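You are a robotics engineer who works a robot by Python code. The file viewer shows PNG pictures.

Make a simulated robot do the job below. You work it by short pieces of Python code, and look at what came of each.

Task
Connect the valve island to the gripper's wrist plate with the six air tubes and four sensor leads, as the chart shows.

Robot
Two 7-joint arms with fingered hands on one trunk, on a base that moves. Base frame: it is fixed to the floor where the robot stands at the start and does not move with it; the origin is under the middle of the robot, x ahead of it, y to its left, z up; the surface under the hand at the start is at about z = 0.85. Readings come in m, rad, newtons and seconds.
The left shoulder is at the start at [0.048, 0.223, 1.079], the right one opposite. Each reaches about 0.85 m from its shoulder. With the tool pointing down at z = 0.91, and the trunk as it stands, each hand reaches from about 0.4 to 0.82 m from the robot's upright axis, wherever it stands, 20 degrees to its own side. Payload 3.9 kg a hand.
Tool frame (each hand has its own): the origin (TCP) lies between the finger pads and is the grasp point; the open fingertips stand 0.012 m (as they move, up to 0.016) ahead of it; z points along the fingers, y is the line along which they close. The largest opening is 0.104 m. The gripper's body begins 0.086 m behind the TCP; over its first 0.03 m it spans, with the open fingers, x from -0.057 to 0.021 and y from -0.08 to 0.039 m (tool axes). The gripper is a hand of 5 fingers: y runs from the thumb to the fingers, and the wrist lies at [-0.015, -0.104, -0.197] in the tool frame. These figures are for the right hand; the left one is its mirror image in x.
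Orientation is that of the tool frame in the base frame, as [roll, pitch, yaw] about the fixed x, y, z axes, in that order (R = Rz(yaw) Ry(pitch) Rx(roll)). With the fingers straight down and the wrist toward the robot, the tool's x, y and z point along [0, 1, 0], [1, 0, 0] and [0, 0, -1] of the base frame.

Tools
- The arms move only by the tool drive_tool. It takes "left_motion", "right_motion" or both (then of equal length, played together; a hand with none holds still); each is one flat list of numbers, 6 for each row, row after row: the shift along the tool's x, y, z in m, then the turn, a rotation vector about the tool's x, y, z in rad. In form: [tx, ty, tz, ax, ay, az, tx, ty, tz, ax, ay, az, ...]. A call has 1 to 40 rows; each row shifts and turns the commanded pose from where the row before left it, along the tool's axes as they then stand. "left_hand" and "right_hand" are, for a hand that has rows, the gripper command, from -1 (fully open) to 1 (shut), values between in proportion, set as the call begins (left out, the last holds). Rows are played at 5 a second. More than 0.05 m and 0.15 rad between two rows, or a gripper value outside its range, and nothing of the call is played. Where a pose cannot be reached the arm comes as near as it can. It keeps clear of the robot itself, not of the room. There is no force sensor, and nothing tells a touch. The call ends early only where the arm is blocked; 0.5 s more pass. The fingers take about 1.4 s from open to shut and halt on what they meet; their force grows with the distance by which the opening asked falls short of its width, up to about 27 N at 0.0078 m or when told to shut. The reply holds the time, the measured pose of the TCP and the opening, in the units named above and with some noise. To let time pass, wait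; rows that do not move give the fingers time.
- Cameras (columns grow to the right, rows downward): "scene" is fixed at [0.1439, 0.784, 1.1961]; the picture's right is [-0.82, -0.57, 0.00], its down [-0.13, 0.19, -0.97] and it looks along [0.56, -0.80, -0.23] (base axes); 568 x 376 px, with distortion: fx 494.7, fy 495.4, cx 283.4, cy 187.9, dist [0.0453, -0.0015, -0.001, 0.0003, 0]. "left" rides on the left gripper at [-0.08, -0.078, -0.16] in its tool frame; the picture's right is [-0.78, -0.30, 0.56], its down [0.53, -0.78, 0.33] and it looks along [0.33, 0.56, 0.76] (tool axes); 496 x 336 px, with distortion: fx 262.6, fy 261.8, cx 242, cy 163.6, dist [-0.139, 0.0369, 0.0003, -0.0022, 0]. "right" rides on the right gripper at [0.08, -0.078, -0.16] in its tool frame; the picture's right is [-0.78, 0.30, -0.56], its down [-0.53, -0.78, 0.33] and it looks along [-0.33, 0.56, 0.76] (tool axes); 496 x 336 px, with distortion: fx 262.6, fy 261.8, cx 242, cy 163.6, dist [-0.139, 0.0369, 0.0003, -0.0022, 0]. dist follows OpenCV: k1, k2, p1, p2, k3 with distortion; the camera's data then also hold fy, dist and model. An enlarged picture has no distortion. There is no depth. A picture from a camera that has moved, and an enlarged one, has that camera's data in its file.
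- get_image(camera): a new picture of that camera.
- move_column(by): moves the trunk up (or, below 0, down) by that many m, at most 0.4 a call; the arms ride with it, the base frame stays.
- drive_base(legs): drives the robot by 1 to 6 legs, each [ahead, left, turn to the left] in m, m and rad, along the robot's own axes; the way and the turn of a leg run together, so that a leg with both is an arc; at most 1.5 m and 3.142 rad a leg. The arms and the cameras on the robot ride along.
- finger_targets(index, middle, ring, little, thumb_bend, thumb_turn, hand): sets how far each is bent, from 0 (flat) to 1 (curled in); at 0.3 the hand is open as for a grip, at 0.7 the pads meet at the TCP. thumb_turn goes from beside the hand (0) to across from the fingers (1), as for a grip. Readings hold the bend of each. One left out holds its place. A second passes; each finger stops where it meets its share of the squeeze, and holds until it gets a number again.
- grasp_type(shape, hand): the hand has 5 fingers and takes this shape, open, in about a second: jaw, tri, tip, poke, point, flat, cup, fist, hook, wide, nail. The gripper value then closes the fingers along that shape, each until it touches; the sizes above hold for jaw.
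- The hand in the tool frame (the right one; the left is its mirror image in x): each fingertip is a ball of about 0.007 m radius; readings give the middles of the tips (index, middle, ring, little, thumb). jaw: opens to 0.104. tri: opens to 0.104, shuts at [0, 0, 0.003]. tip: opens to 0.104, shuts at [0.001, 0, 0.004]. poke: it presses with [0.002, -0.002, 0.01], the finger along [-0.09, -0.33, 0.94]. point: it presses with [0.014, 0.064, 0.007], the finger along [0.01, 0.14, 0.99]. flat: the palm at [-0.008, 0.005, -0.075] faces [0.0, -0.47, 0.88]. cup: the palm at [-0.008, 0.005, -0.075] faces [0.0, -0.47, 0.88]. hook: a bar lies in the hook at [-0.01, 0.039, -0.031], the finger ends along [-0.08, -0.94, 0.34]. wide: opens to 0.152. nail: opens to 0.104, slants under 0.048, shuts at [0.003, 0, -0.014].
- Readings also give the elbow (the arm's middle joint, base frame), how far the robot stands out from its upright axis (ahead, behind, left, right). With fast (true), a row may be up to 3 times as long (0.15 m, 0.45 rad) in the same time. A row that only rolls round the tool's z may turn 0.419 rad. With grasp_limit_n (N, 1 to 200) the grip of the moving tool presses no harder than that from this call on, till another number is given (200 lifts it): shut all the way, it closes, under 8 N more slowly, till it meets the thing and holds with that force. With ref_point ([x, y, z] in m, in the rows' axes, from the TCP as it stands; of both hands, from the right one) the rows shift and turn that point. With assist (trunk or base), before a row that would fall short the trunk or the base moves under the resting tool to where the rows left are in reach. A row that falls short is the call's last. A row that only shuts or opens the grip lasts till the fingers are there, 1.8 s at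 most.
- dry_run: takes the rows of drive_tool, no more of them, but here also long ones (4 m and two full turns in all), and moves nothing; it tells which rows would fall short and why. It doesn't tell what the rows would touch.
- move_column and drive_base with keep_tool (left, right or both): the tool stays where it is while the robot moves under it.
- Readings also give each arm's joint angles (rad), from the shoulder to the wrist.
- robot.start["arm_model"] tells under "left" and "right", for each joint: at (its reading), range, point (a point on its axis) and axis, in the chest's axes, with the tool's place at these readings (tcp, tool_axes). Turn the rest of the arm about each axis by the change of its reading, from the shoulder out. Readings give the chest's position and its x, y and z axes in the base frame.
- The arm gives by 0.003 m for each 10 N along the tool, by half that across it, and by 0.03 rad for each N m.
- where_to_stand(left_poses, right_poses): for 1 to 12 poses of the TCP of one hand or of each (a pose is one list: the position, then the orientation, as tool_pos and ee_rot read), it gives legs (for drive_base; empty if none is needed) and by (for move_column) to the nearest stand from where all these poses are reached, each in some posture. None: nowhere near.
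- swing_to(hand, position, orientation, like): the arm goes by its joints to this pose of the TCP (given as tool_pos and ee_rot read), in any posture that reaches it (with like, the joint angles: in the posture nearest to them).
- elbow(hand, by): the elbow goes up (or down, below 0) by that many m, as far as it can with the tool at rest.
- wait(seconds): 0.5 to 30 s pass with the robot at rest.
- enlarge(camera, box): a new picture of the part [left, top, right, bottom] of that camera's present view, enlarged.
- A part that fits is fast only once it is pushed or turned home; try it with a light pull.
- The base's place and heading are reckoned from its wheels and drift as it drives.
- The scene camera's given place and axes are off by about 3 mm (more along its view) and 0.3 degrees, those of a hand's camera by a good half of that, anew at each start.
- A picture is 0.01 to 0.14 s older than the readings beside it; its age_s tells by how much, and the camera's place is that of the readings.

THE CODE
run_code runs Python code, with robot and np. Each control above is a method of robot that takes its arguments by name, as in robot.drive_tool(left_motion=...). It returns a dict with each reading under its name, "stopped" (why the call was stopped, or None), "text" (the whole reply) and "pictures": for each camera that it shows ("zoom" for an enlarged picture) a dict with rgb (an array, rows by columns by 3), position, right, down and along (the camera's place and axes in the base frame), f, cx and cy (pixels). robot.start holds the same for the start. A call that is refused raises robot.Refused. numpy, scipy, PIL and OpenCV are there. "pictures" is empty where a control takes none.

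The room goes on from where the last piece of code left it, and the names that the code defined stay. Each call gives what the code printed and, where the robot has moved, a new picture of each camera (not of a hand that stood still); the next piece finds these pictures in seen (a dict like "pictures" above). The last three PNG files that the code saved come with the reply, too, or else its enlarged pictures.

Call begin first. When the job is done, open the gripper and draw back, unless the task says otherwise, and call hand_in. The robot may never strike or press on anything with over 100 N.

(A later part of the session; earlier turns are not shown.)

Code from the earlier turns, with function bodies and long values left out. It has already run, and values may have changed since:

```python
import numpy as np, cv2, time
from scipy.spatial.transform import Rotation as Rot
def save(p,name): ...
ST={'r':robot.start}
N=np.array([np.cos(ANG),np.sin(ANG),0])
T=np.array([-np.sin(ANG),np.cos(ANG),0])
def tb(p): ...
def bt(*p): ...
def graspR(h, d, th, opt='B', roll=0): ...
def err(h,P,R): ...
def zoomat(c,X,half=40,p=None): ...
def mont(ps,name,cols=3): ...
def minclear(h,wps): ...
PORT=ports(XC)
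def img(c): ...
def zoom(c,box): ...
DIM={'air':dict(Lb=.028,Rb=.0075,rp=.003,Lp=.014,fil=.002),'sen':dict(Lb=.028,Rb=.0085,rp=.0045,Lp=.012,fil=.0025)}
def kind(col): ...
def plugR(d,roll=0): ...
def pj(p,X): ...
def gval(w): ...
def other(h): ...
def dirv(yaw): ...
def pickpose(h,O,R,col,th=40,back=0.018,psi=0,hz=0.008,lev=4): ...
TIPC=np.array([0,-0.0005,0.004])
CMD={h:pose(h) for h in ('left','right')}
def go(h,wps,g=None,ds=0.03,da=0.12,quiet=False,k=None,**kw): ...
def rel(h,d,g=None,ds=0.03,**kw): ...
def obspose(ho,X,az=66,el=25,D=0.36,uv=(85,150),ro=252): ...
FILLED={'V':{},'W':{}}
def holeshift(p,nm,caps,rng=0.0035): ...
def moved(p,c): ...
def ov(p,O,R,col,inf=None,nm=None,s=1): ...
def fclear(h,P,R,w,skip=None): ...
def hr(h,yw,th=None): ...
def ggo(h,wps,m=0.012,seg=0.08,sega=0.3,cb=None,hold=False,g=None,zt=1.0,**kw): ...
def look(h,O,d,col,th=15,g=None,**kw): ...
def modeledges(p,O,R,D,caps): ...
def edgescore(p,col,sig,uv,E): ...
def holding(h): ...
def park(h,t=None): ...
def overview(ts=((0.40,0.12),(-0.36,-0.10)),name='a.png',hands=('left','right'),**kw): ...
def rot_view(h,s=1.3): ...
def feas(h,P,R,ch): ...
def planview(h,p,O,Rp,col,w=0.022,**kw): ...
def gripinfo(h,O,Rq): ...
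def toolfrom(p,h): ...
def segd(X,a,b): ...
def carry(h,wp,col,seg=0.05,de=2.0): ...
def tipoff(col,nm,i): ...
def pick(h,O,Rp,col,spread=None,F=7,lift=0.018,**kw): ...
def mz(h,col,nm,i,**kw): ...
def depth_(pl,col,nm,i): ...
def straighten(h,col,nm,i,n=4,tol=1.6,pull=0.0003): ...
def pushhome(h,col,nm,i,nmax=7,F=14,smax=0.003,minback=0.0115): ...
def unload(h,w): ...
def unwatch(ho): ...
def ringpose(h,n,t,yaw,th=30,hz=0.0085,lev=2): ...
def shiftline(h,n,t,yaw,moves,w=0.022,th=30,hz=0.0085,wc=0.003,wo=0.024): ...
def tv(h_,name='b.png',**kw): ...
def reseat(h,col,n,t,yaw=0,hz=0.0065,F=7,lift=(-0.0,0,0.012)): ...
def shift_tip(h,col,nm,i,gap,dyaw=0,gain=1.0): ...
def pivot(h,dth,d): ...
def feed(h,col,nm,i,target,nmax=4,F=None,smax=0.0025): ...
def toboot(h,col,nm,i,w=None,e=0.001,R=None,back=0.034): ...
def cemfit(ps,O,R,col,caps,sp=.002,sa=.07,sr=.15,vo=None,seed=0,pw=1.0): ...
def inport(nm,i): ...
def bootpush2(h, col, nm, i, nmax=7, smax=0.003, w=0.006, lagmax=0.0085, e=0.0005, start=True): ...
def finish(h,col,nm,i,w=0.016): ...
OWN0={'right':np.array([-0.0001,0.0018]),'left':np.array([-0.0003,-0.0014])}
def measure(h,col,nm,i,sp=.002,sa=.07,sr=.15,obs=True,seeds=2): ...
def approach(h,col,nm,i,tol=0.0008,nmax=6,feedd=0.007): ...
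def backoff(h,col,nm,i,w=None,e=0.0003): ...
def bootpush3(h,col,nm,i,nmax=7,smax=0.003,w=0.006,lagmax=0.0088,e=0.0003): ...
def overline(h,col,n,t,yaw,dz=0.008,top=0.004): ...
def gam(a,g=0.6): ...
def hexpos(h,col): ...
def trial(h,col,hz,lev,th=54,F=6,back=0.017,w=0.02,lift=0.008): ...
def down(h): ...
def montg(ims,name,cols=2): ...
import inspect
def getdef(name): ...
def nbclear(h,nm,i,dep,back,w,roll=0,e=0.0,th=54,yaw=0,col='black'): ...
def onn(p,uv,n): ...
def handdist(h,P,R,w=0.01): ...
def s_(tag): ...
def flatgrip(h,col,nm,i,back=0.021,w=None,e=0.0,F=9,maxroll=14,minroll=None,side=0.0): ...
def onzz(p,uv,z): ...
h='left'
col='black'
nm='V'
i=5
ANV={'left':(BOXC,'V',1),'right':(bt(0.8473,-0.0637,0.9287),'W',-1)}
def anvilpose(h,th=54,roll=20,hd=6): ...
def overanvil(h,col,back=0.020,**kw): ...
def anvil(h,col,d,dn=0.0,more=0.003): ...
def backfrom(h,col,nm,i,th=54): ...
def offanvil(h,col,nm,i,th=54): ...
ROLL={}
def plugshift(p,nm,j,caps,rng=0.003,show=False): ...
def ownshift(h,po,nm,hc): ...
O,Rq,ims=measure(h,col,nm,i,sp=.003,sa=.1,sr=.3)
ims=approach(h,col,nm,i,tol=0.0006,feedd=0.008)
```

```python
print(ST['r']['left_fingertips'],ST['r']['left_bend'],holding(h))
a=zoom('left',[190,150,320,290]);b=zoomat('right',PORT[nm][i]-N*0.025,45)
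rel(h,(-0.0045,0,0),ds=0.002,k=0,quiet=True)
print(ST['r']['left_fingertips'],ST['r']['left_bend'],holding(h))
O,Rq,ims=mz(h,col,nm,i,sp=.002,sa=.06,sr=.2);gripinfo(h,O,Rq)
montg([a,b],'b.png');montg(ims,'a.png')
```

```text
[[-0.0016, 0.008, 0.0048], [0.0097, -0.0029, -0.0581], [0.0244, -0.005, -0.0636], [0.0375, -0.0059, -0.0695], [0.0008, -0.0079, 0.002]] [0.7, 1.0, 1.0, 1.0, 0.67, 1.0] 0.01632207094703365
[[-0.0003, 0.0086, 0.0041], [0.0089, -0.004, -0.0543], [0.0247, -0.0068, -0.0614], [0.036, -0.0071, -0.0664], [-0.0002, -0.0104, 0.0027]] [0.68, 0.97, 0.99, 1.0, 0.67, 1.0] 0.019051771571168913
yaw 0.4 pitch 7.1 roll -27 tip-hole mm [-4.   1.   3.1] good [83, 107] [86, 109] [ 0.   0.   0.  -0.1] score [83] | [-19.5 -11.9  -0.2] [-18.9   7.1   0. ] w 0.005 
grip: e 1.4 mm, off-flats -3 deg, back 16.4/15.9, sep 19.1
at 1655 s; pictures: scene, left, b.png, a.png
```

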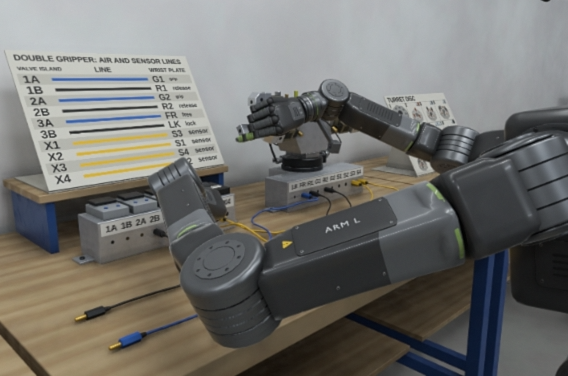

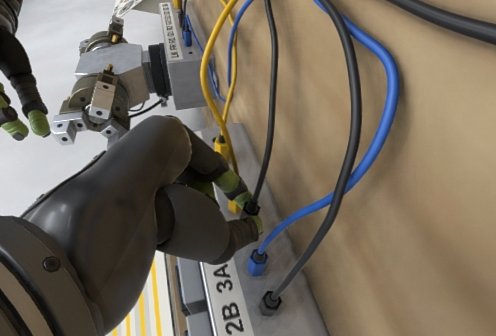

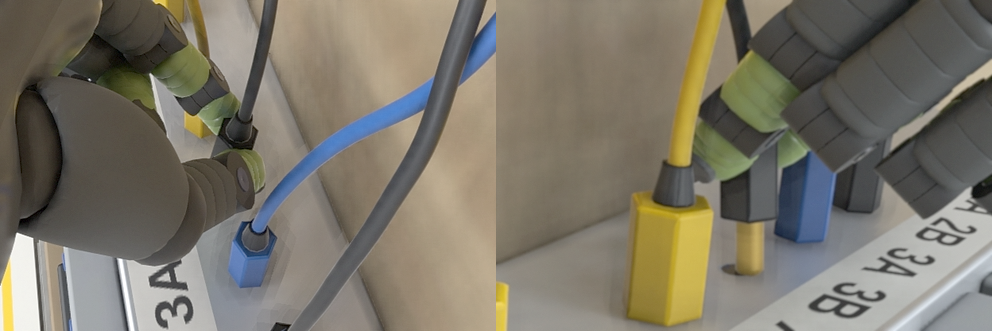

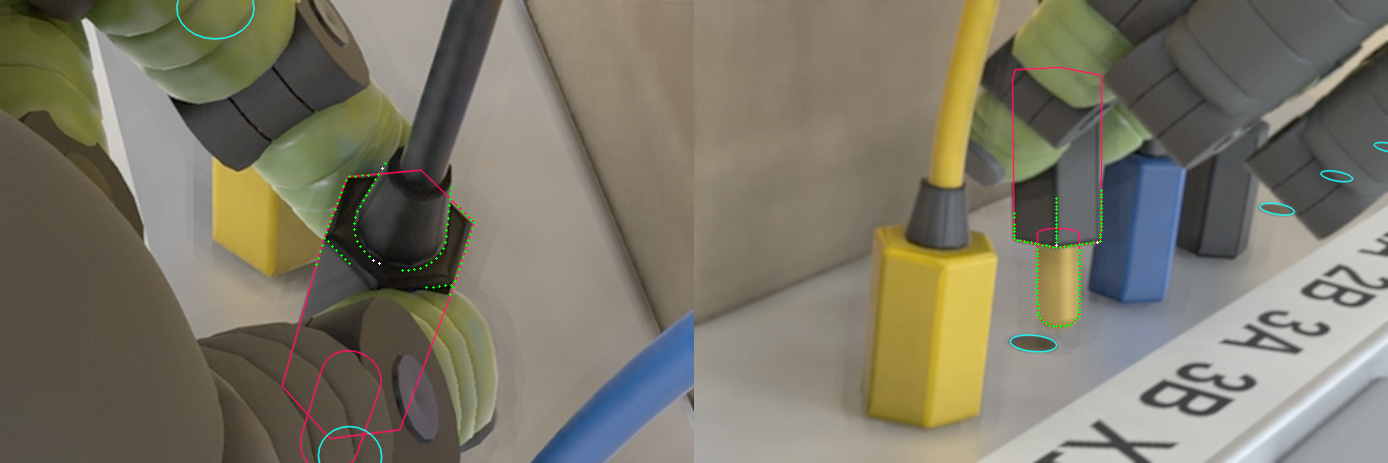

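```python
def approach2(h,col,nm,i,tol=0.0006,nmax=7,thmin=47):
    inport(None,0);O,Rq,ims=mz(h,col,nm,i,sp=.002,sa=.06);Lp=DIM[kind(col)]['Lp']
    for k in range(nmax):
        off=tipoff(col,nm,i);d=tb(Rq[:,0]);yw=np.degrees(np.arctan2(d[1],d[0]));pt=np.degrees(np.arcsin(d[2]));th=np.degrees(np.arccos(-CMD[h][1][2,2]))
        dp=np.clip(th-pt*0.9,thmin,58)-th
        if off[0]>0.0018 and np.linalg.norm(off[1:])<0.0012: print('IN');return ims
        if off[0]>-0.0008 and np.linalg.norm(off[1:])>0.0014: rel(h,(-0.003-max(off[0],0),-0.5*off[1],-0.5*off[2]),ds=0.002,k=0,quiet=True)
        elif off[0]>-0.0008: rel(h,(0.0022,-0.4*off[1],-0.4*off[2]),ds=0.0015,k=0,quiet=True)
        elif off[0]<-0.007 or abs(yw)>2.5 or abs(dp)>2:
            Pc,Rcm=CMD[h];tip=O+Rq[:,0]*Lp
            dR=Rot.from_euler('z',-yw*0.9,degrees=True).as_matrix()@Rot.from_rotvec(-T*np.radians(dp)).as_matrix();P=PORT[nm][i]-N*0.003+dR@(Pc-tip);b=(P-Pc)@N
            go(h,([(P-N*b*0.5,dR@Rcm)] if b>0.012 else [])+[(P,dR@Rcm)],ds=0.006,da=0.04,k=0,quiet=True)
        elif np.linalg.norm(off[1:])<tol: rel(h,(0.0018-off[0],-0.4*off[1],-0.4*off[2]),ds=0.0015,k=0,quiet=True)
        else: rel(h,(-0.0018-off[0],-0.7*off[1],-0.7*off[2]),ds=0.002,k=0,quiet=True)
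        O,Rq,ims=mz(h,col,nm,i,sp=.002,sa=.06)
    print('not in');return ims
R=graspR(h,N,47);P=PORT[nm][i]-N*0.018-R@TIPC;print(fclear(h,P,R,0.007),minclear(h,[(P,R)]))
ims=approach2(h,col,nm,i);print((err(h,*CMD[h])[0]*1000).round(1));montg(ims,'a.png')
```

```text
[('V6', (-5.8, 1)), ('V4', (-2.2, 4))] [('valve', (0.01, 0)), ('valve2', (0.015, 11)), ('sbox', (0.018, 11))]
yaw 0.6 pitch 7.0 roll -27 tip-hole mm [-4.   1.2  3. ] good [82, 108] [85, 110] [-0.  0. -0. -0.] score [84] | [-19.5 -12.   -0.2] [-18.9   7.    0. ] w 0.005 
yaw 0.1 pitch 3.7 roll -27 tip-hole mm [-2.9  0.2  0.3] good [69, 102] [70, 103] [-0.   0.  -0.1 -0. ] score [81] | [-19.5 -11.    1.5] [-18.9   8.1   1.8] w 0.005 
yaw 1.3 pitch 3.4 roll -27 tip-hole mm [ 2.6  1.4 -0.1] good [72, 95] [75, 96] [-0.1  0.  -0.1 -0.1] score [79] | [-19.5 -11.7  -0.3] [-18.5   7.3   0. ] w 0.005 
yaw 2.4 pitch 2.8 roll -28 tip-hole mm [ 3.5  1.4 -0.5] good [74, 85] [76, 86] [-0.   0.  -0.1 -0.1] score [75] | [-19.4 -12.1   1.5] [-18.1   6.9   1.8] w 0.005 
yaw 0.6 pitch 3.5 roll -27 tip-hole mm [-1.3  0.1  0.3] good [65, 104] [66, 105] [-0.1  0.  -0.1 -0.1] score [79] | [-19.  -12.8   1. ] [-18.2   6.3   1.3] w 0.005 
yaw 0.9 pitch 3.5 roll -27 tip-hole mm [0.3 0.2 0.7] good [89, 99] [100, 100] [-0.1  0.  -0.1 -0.1] score [87] | [-19.8 -10.7  -0.1] [-18.9   8.3   0.3] w 0.005 
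yaw 3.9 pitch 3.2 roll -28 tip-hole mm [ 3.4  1.1 -0.4] good [96, 74] [102, 76] [-0.   0.  -0.  -0.1] score [76] | [-19.7 -11.2   0.6] [-18.4   7.6   0.7] w 0.005 
IN
[-1.6  0.  -0. ]
at 1660 s; pictures: scene, left, a.png
```

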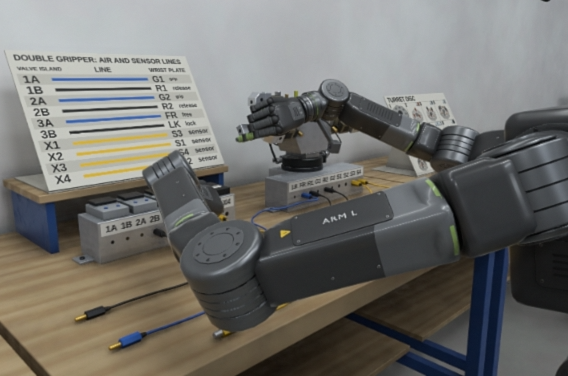

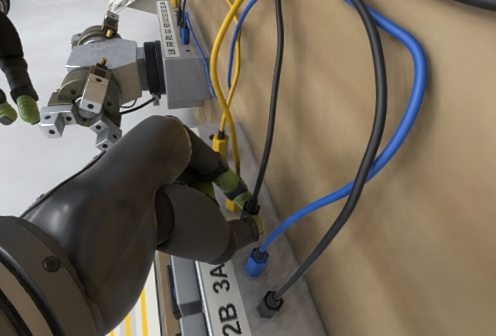

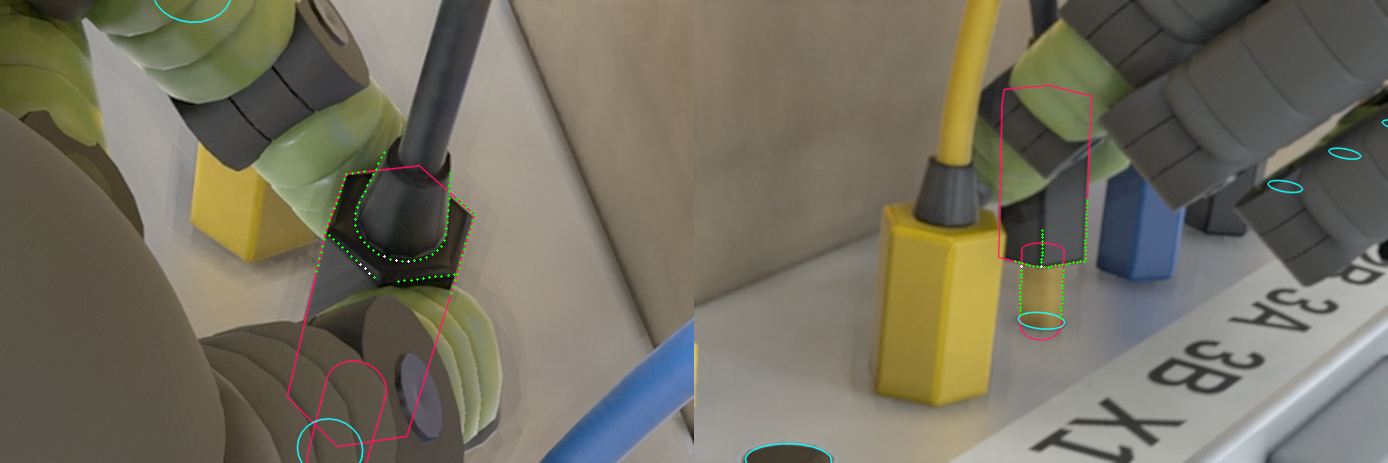

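```python
inport(nm,i);mz(h,col,nm,i);ims=feed(h,col,nm,i,0.0102,nmax=4,F=9);print((err(h,*CMD[h])[0]*1000).round(1));montg(ims,'a.png')
```

```text
yaw 1.9 pitch 3.4 roll -27 tip-hole mm [3.3 0.  0.1] good [89, 77] [100, 78] [ 0.1  0.  -0.1 -0. ] score [74] | [-19.2 -11.3   0.2] [-18.5   7.4   0.3] w 0.005 
yaw 2.0 pitch 1.5 roll -26 tip-hole mm [4.7 0.1 0.1] good [77, 75] [84, 76] [-0.2  0.1 -0.1 -0.2] score [68] | [-19.7 -11.6  -1.4] [-18.3   6.5   0.4] w 0.0042 
>> depth 4.7 lag 1.3 hold 18.2 e 1.0 back 17.1
yaw 0.8 pitch 0.8 roll -26 tip-hole mm [5.8 0.1 0.1] good [73, 75] [74, 77] [-0.2  0.2  0.  -0.3] score [67] | [-18.1 -12.3  -1.9] [-17.2   6.1   0.4] w 0.0053 
>> depth 5.8 lag 2.8 hold 18.6 e 0.8 back 17.0
yaw 2.2 pitch -0.8 roll -26 tip-hole mm [ 8.4  0.2 -0.1] good [85, 66] [93, 68] [-0.2 -0.   0.1 -0. ] score [67] | [-19.  -10.7  -2.1] [-17.7   7.6   0.2] w 0.0045 
>> depth 8.4 lag 1.6 hold 18.6 e 0.2 back 16.1
yaw 0.7 pitch 0.6 roll -26 tip-hole mm [9.4 0.1 0.1] good [86, 61] [95, 62] [-0.1  0.   0.  -0.2] score [67] | [-17.7 -10.9  -1.1] [-16.8   7.4   1.1] w 0.0045 
>> depth 9.3 lag 2.8 hold 18.6 e 1.3 back 15.7
[ 2.8  1.2 -0.5]
at 1663 s; pictures: scene, left, a.png
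```

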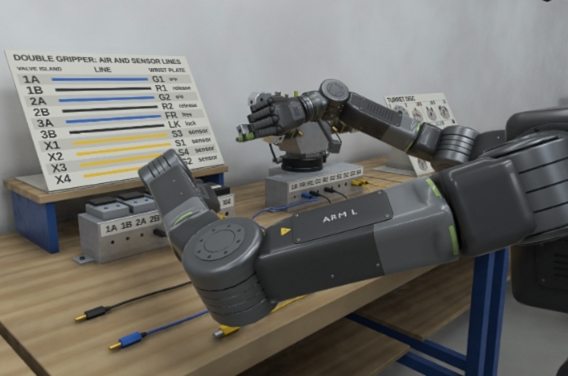

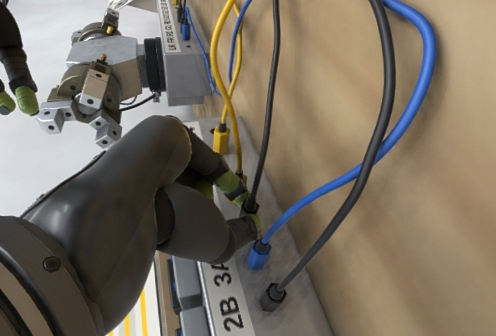

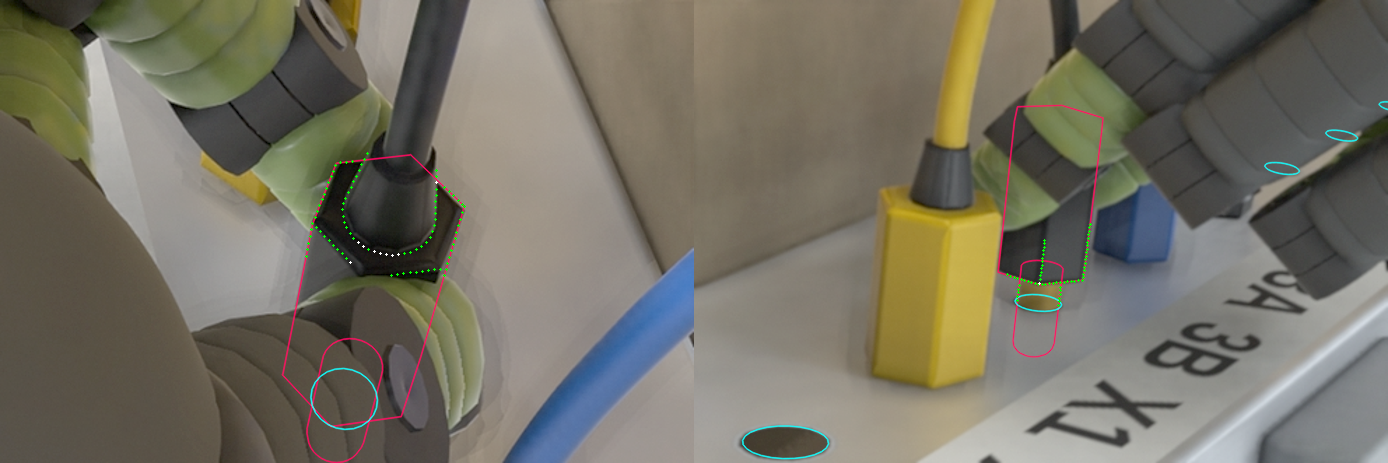

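```python
exec(inspect.getsource(flatgrip).replace('side=0.0):','side=0.0,th=54):').replace('graspR(h,N,54,roll=rl)','graspR(h,N,th,roll=rl)'))
for th in (47,54): print(th,nbclear('left','V',5,0.0157,0.021,0.007,4,0,th=th),nbclear('left','V',5,0.0095,0.022,0.0145,4,0,th=th))
rel(h,(-0.0015,0,0),ds=0.002,k=0,quiet=True)
im1=flatgrip(h,col,nm,i,w=0.015,th=49,back=0.0215,maxroll=5,minroll=-5);montg(im1,'a.png',2)
```

```text
47 ['L body 1.5 boot 2.6 tube 4.6', 'R body -2.6 boot -3.1 tube -1.1'] ['L body 0.3 boot 1.2 tube 3.1', 'R body -0.4 boot -5.5 tube -4.0']
54 ['L body 1.2 boot 1.0 tube 3.0', 'R body -2.1 boot -4.5 tube -2.5'] ['L body 0.2 boot 0.7 tube 1.3', 'R body -0.3 boot -5.6 tube -5.0']
yaw -0.0 pitch 0.9 roll -25 tip-hole mm [ 9.4 -0.   0.1] good [106, 66] [113, 68] [ 0.   0.1 -0.  -0. ] score [78] | [-18.6 -13.7  -0.9] [-17.   12.2   1.4] w 0.0156 
plug off flats 5, hand roll 5 [('valve', (0.014, 5)), ('valve2', (0.018, 12))]
yaw -0.5 pitch 0.8 roll -25 tip-hole mm [ 9.4 -0.1  0.1] good [97, 86] [100, 88] [ 0.   0.2 -0.1 -0.1] score [83] | [-23.2 -14.3  -2.1] [-25.3  15.1   2.4] w 0.0154 
  to go [ 2.  -1.   0.9] err [ 0.4  0.8 -0.9]
yaw -2.2 pitch 1.0 roll -25 tip-hole mm [ 9.3 -0.3  0.1] good [72, 85] [72, 87] [ 0.2  0.4 -0.1 -0.1] score [71] | [-23.9 -11.1  -3.2] [-24.4  11.5   1. ] w 0.0052 
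grip: e 0.4 mm, off-flats 5 deg, back 21.6/22.2, sep 23.1
at 1667 s; pictures: scene, left, a.png
```

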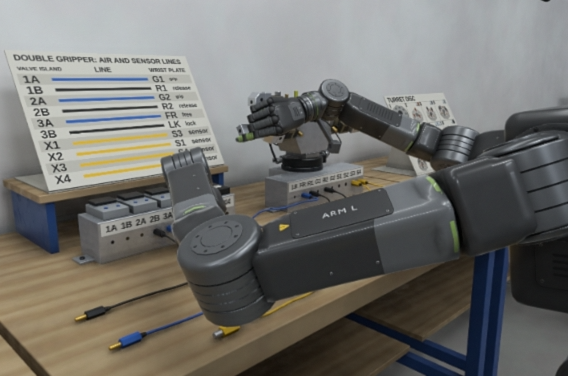

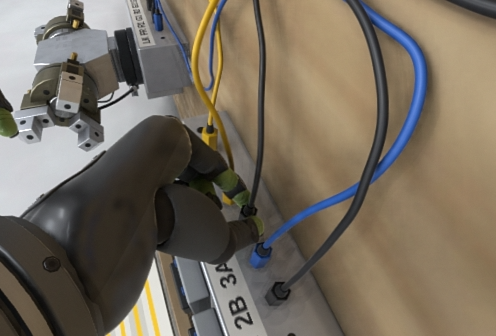

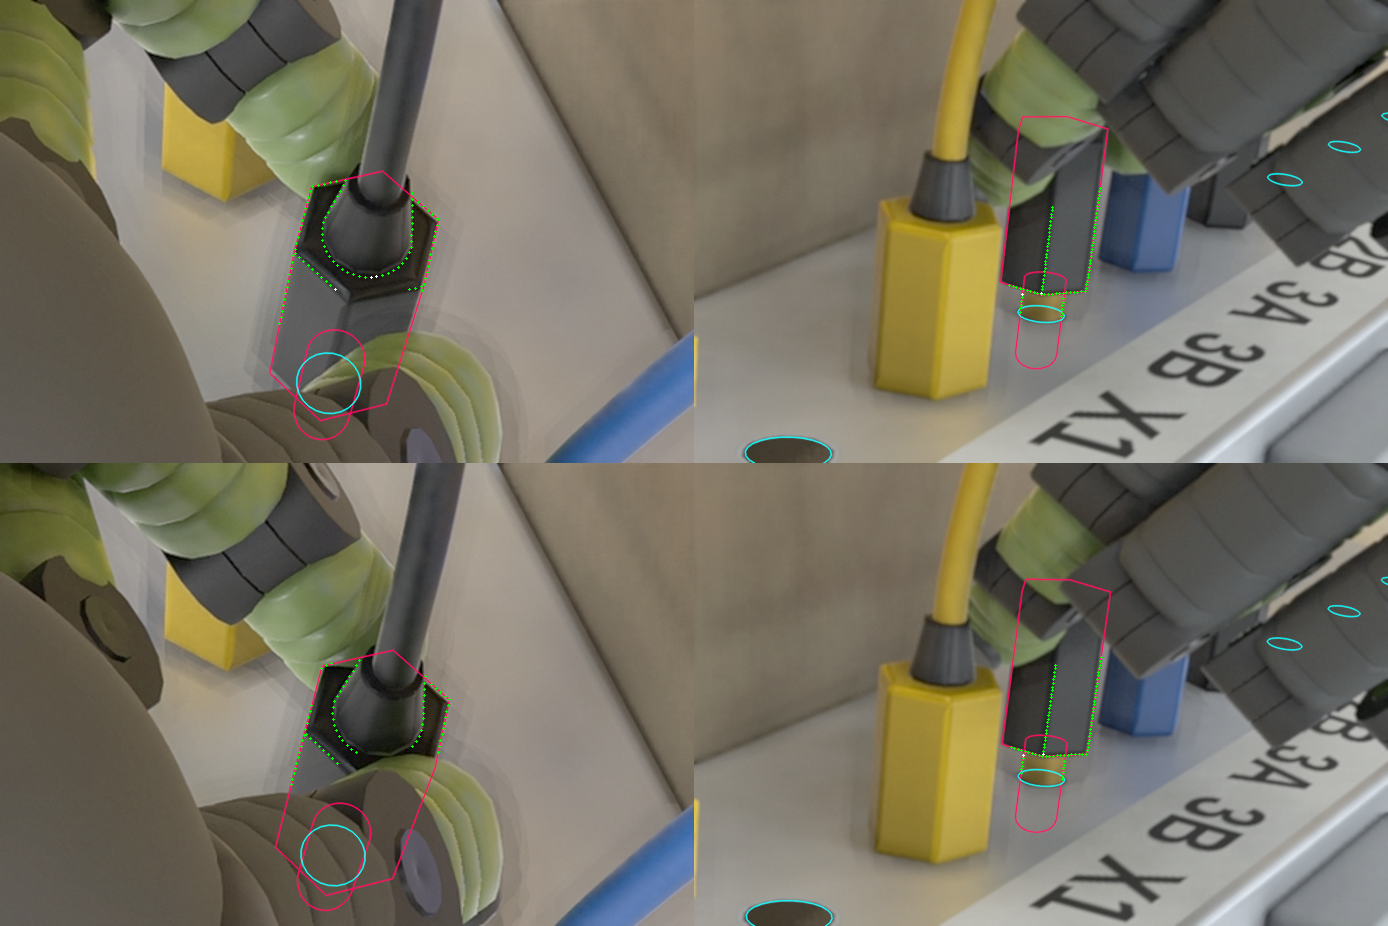

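```python
straighten(h,col,nm,i)
im2=pushhome(h,col,nm,i,F=16)
montg(im2,'a.png',2)
```

```text
yaw -2.5 pitch 0.8 roll -25 tip-hole mm [ 9.5 -0.3  0.1] good [70, 82] [71, 87] [ 0.   0.3 -0.1 -0.2] score [72] | [-23.5 -11.7  -3.4] [-24.8  10.9   1.1] w 0.0044 
yaw 0.0 pitch -0.3 roll -25 tip-hole mm [ 9.2  0.  -0. ] good [60, 88] [60, 91] [-0.2 -0.  -0.   0. ] score [71] | [-24.2 -10.7  -3.3] [-24.7  11.9   1.2] w 0.0043 
yaw 0.1 pitch -0.3 roll -25 tip-hole mm [ 9.2  0.  -0. ] good [60, 88] [61, 91] [-0.1  0.  -0.  -0. ] score [72] | [-24.3 -10.6  -3.3] [-24.7  12.    1.2] w 0.0043 
yaw 1.3 pitch 1.7 roll -23 tip-hole mm [9.2 0.2 0.2] good [63, 76] [63, 82] [-0.3  0.1 -0.6 -0.1] score [59] | [-25.3 -11.4  -1.2] [-24.2   9.    3.3] w 0.0037 
>> remaining 6.5 lag 2.0 hold 20.9 e 1.0 back 22.1
yaw 0.7 pitch 2.2 roll -23 tip-hole mm [10.1  0.1  0.3] good [65, 74] [65, 80] [-0.2  0.2 -0.7 -0.3] score [59] | [-24.2 -11.5  -2.9] [-23.4   9.5   1.5] w 0.0034 
>> remaining 5.6 lag 3.6 hold 21.5 e 0.7 back 21.8
left at [0.8188 0.2495 0.8914] err mm [ 5.5  1.4 -0.2] deg [ 0.  -0.4  0.4] w 0.004
yaw 0.9 pitch 1.0 roll -23 tip-hole mm [10.8  0.1  0.2] good [64, 71] [64, 75] [-0.2  0.  -0.4 -0.3] score [61] | [-22.7 -10.8  -2.8] [-22.9  10.5   0.3] w 0.004 
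>> remaining 4.9 lag 5.5 hold 21.4 e 0.7 back 21.9
left at [0.8229 0.2501 0.8915] err mm [4.3 1.5 0.1] deg [ 0.  -0.4  0.6] w 0.004
yaw 1.2 pitch 1.0 roll -24 tip-hole mm [14.5  0.3  0.2] good [65, 66] [65, 67] [-0.2  0.  -0.6  0. ] score [58] | [-24.  -11.   -2.2] [-23.2   8.9   1.2] w 0.004 
>> remaining 1.2 lag 4.3 hold 20.2 e 0.9 back 21.0
left at [0.8251 0.2505 0.8915] err mm [4.4 1.8 0.4] deg [ 0.  -0.3  0.6] w 0.004
yaw 1.3 pitch 0.2 roll -23 tip-hole mm [15.7  0.3  0. ] good [74, 63] [74, 64] [-0.3 -0.  -0.3 -0.2] score [61] | [-22.9 -10.2  -2.1] [-22.1   9.6   1.3] w 0.004 
>> remaining -0.0 lag 4.4 hold 20.2 e 0.6 back 20.1
at 1673 s; pictures: scene, left, a.png
```

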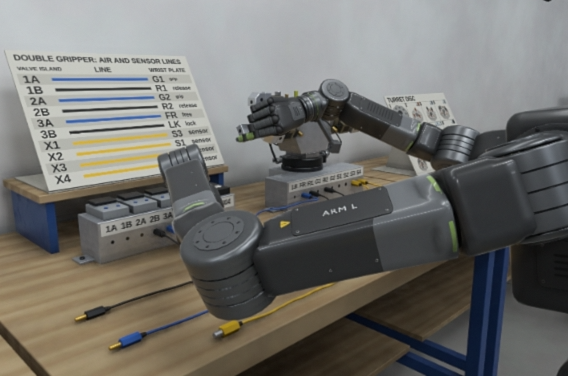

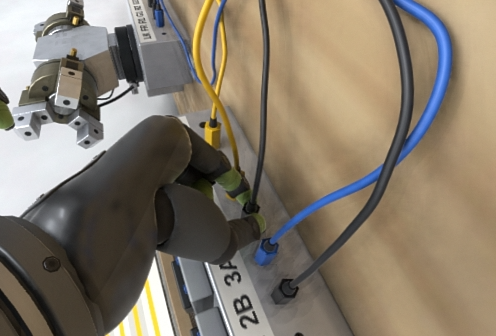

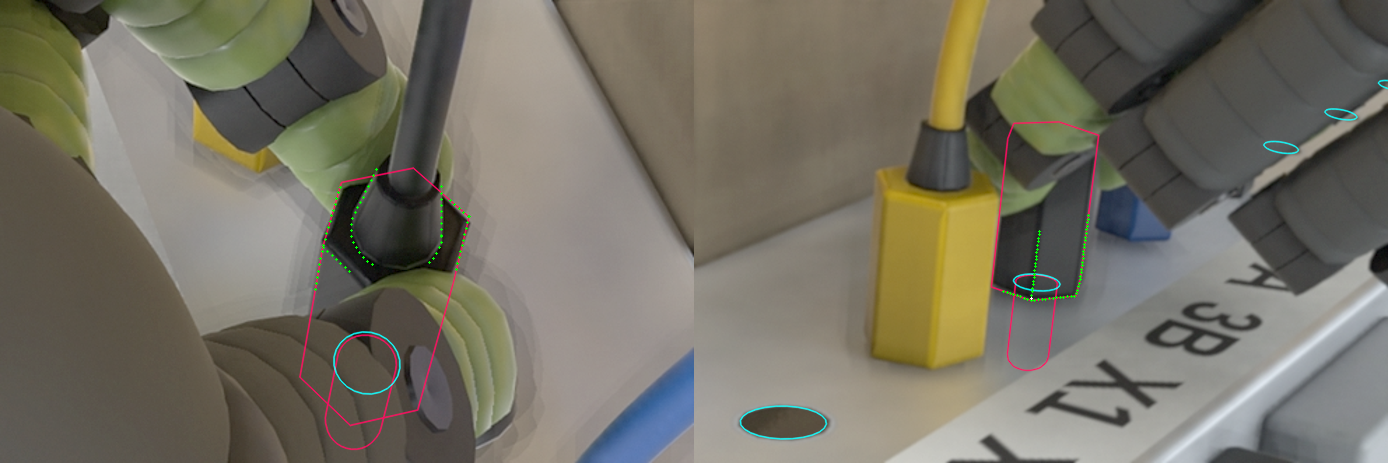

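```python
rel(h,(0.0012,0,0),ds=0.002,k=0,quiet=True)
ims=finish(h,col,nm,i,w=0.015)
montg(ims,'a.png',2);print(FILLED)
unwatch('right');park('left');ps=overview(name='b.png')
```

```text
left at [0.8255 0.2504 0.8915] err mm [5.1 1.8 0.4] deg [ 0.  -0.6  0.6] w 0.004
left (array([-0.5, -1.5]), [7])
right (array([-0.2,  1.9]), [1, 2, 7])
V 5 O [0.8466 0.2519 0.8865] yaw -0.5 pitch -0.7 roll -22 front-face mm [-0.1 -0.4 -0.2] [162, 162] [230, 189] [-0.1  0.1 -0.1 -0.1]
{'V': {6: 'yellow', 4: 'blue', 8: 'yellow', 3: 'black', 5: 'black'}, 'W': {1: 'blue', 9: 'yellow', 8: 'yellow', 4: 'black', 2: 'black'}}
at 1702 s; pictures: scene, right, left, a.png, b.png
```

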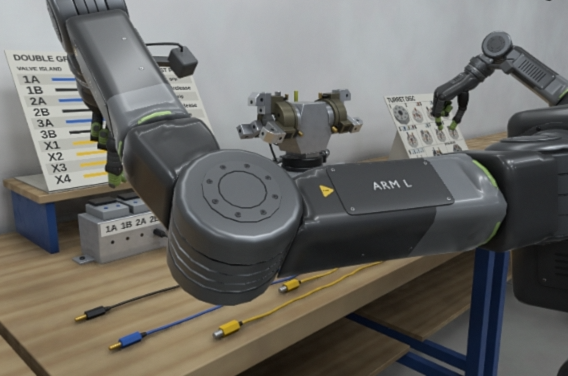

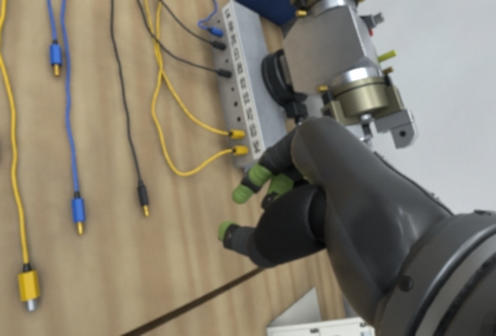

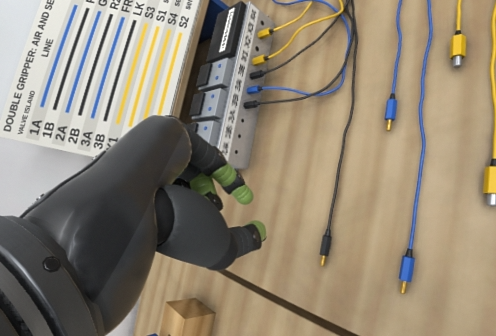

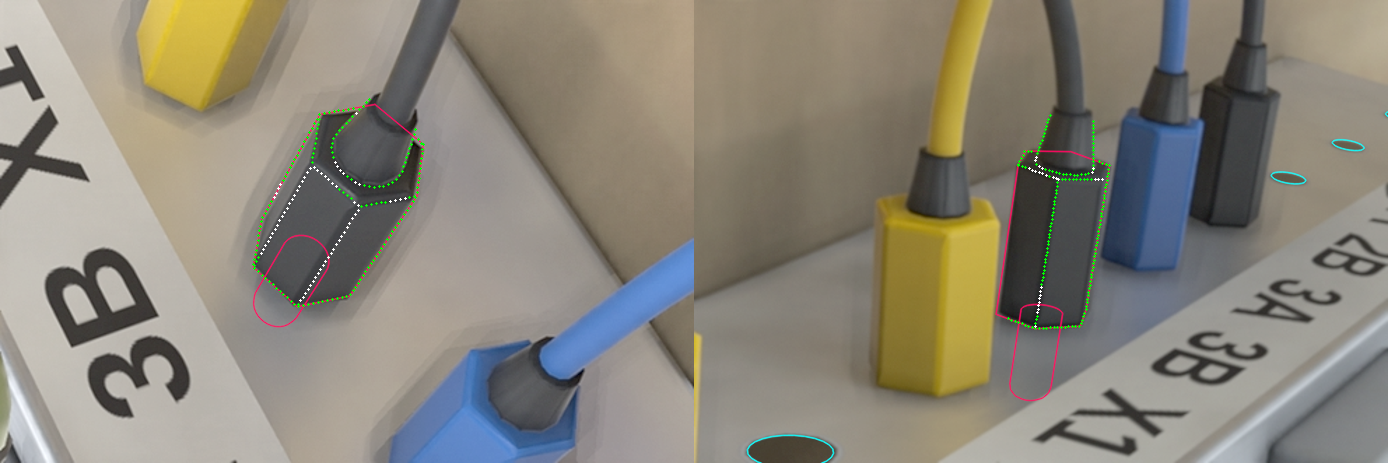

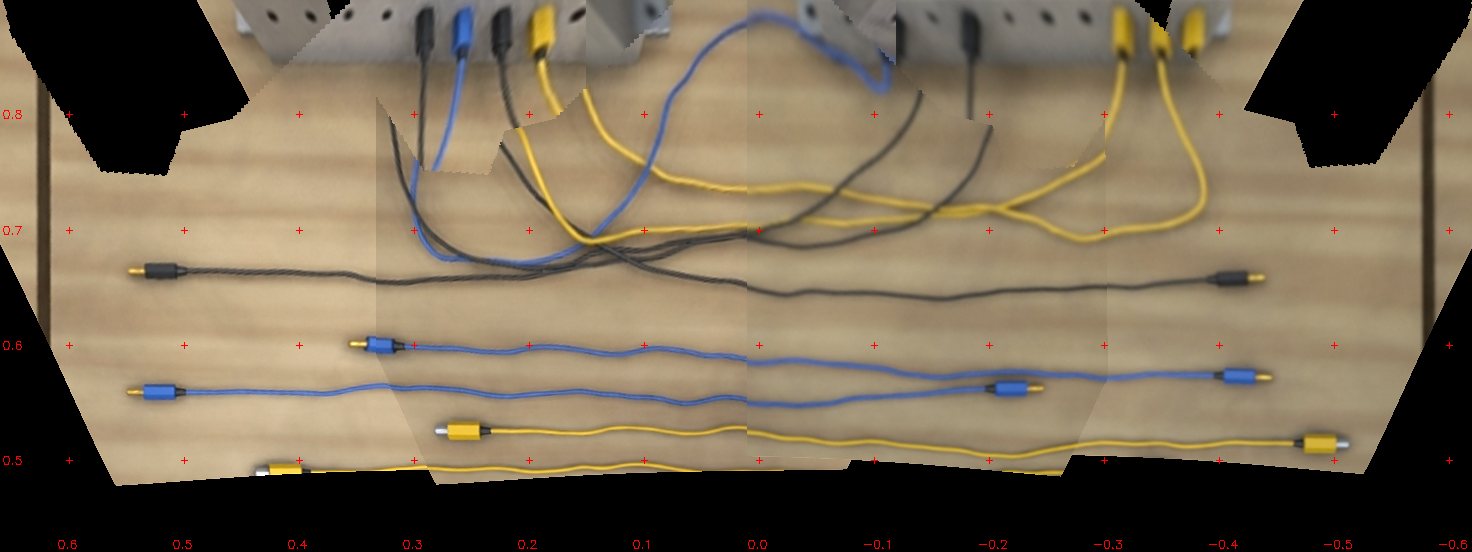

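```python
h='right';col='black';nm='W';i=0
park('left')
O,Rp,im,p=look(h,bt(0.658,-0.424,0.855),dirv(-88),col,g=gval(0.022),ya=12)
p2=zoomat(h,O-0.013*Rp[:,0],80)
mont([im,planview(h,p2,O,Rp,col,w=0.021,th=54,hz=0.0045,lev=1.5)],'b.png')
P,R=pickpose(h,O,Rp,col,th=54,hz=0.0045,lev=1.5,back=0.018);print(feas(h,P,R,None),minclear(h,[(P,R)]))
s=pick(h,O,Rp,col,w=0.021,back=0.019,hz=0.0048,lev=1.5,th=54,lift=0.012,F=6)
```

```text
O [ 0.6575 -0.4256  0.855 ] yaw -87.7 pitch 0.0 roll 0 [129] 128 0.06 moved 0.0
(np.float64(0.47), -1.8, np.float64(-1.5)) [('table', (-0.006, 5)), ('plate', (0.148, 2)), ('fix2', (0.173, 4))]
clear [('W9b', (103.6, 3)), ('W8b', (106.4, 3))] cam [ 0.5712 -0.229   0.8844]
right at [ 0.6576 -0.4028  0.8586] err mm [-0.5 -0.6 -2.4] deg [0.4 0.2 0.1] w 0.0198
[ 0.6756 -0.405   0.8569] [ 0.6385 -0.407   0.8573] [1.253, 1.084, -1.326, 1.972, 0.218, -1.606, 0.518]
open: e 1.3 flat -27 pitch -1 yaw 0
closed: e 1.8 flat -26 pitch -1 yaw -2
hold 0.0245
lifted: e 2.8 flat 25 pitch -1 yaw -1
at 1717 s; pictures: scene, right, left, b.png, a.png
```

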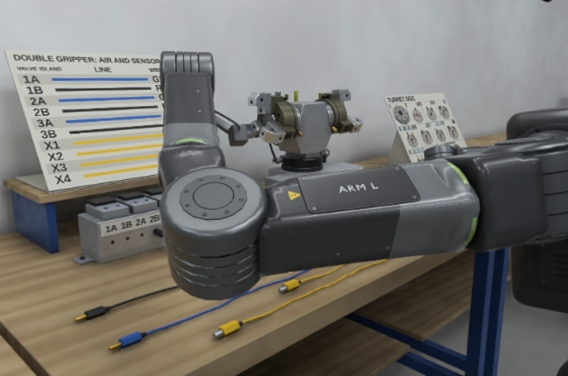

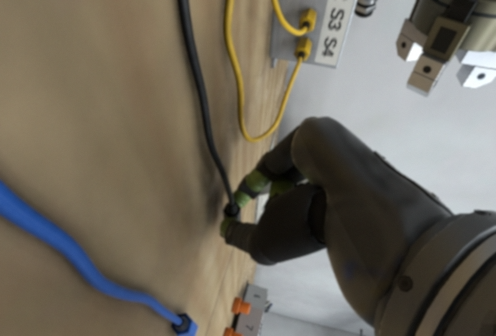

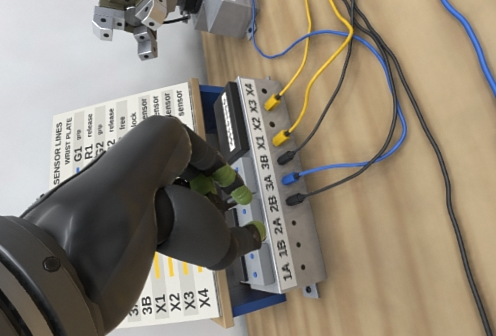

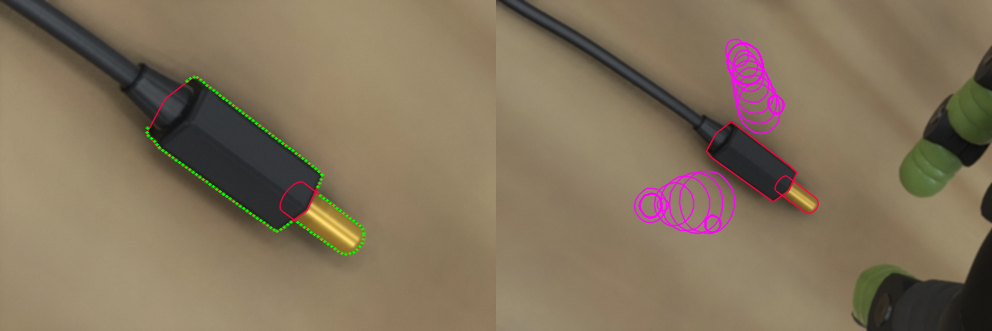

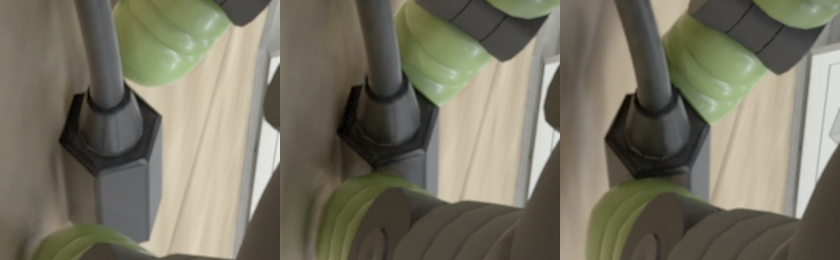

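```python
def watchanvil(h):
    ho=other(h);P,R=obspose(ho,ANV[h][0],D=0.47,el=20);p0=tb(CMD[ho][0]);wp=[]
    if p0[2]<0.97: wp.append((bt(min(p0[0],0.76),p0[1],0.99),CMD[ho][1]))
    ggo(ho,wp+[(P,R)],ds=0.04,da=0.14,zt=1.02);print('observer',tb(P))
watchanvil(h)
carry(h,[(bt(0.69,-0.365,0.897),hr(h,-66)),(bt(0.73,-0.27,0.908),hr(h,-42)),(bt(0.762,-0.16,0.92),hr(h,-20))],col,seg=0.05,de=1.8)
save(gam(rot_view(h),0.8),'b.png')
```

```text
observer [0.7409 0.1727 1.1295]
[ 0.673 -0.384  0.883] e 2.7 flat 26 pitch -0 yaw -3 q6 -1.461
[ 0.69  -0.365  0.897] e 2.7 flat 25 pitch -0 yaw -2 q6 -1.274
[ 0.703 -0.333  0.901] e 2.7 flat 26 pitch 0 yaw -3 q6 -1.176
[ 0.717 -0.301  0.904] e 2.8 flat 25 pitch 0 yaw -3 q6 -1.07
[ 0.73  -0.27   0.908] e 2.7 flat 26 pitch 1 yaw -3 q6 -0.965
[ 0.741 -0.233  0.912] e 2.7 flat 25 pitch 0 yaw -3 q6 -0.895
[ 0.751 -0.197  0.916] e 2.8 flat 25 pitch -0 yaw -3 q6 -0.808
[ 0.762 -0.16   0.92 ] e 2.7 flat 25 pitch 0 yaw -3 q6 -0.805
at 1732 s; pictures: scene, right, left, c.png, b.png
```

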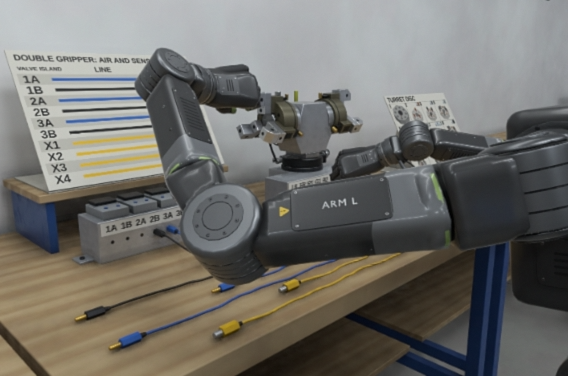

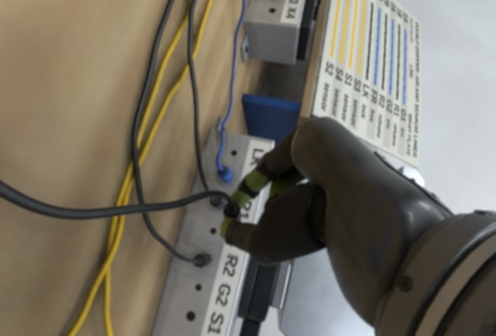

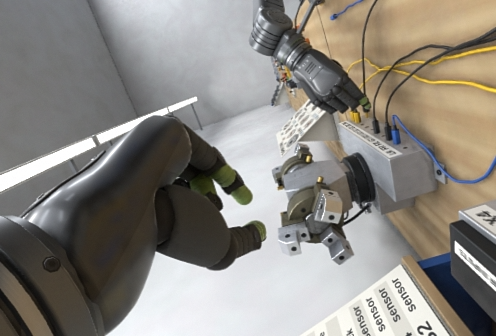

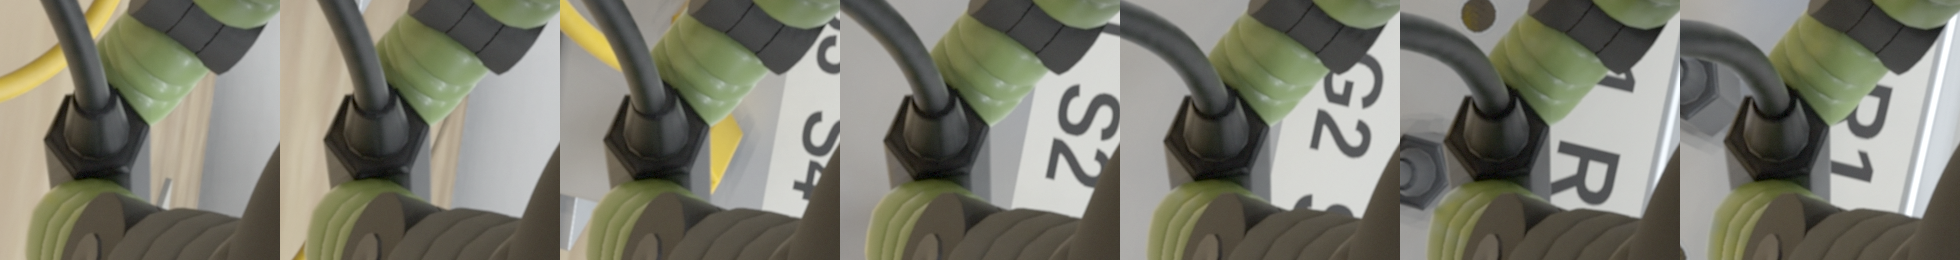

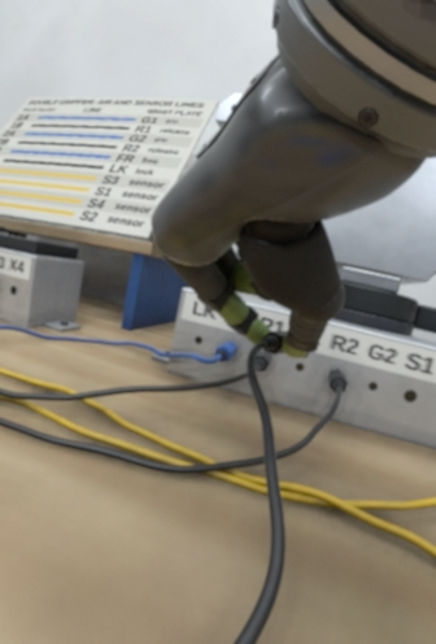

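```python
d,ims=overanvil(h,col,th=54,roll=16,hd=8);montg(ims,'b.png')
assert abs(d[0])<0.005 and abs(d[1])<0.005 and -0.02<d[2]<-0.008
O,Rq=anvil(h,col,d,dn=0.0,more=0.0035)
```

```text
hands 0.17757614354619586
[ 0.762 -0.16   0.925] e 2.7 flat 25 pitch 0 yaw -3 q6 -0.813
[ 0.776 -0.123  0.94 ] e 2.7 flat 25 pitch 0 yaw -3 q6 -0.92
[ 0.79  -0.087  0.955] e 2.7 flat 26 pitch 1 yaw -3 q6 -1.023
right [-0.2  1.8] [0]
left [0.2 0.4] [0]
O [ 0.8698 -0.0687  0.9479] yaw -6.6 pitch -0.1 roll -9 [134, 50] [148, 63] [ 0.1 -0.   0.  -0. ] [85, 84]
grip: e 0.9 mm, off-flats 19 deg, back 18.1/19.9, sep 24.4
to anvil [  1.2  -1.6 -13.2] back 19.0
near e 2.9 flat 24 pitch 0 yaw 2 hold 24.5 [ 2.8  0.6 -0.9]
touch e 2.3 flat 22 pitch -1 yaw 2 hold 23.4 [ 2.4  0.3 -1.5]
eased e 1.5 flat 13 pitch -0 yaw 1 hold 23.4 [ 1.3 -1.3 -0. ]
down e -0.1 flat 12 pitch -0 yaw 2 hold 23.4 [ 2.1 -0.8 -2.1]
right [-1.6  1.9] [0]
left [0.3 0.4] [0]
O [ 0.8709 -0.0687  0.9346] yaw -4.8 pitch -1.7 roll 2 [115, 64] [128, 74] [-0.  -0.1 -0.   0. ] [83, 83]
grip: e -1.4 mm, off-flats 7 deg, back 19.2/20.4, sep 23.3
at 1742 s; pictures: scene, right, b.png, c.png, a.png
```

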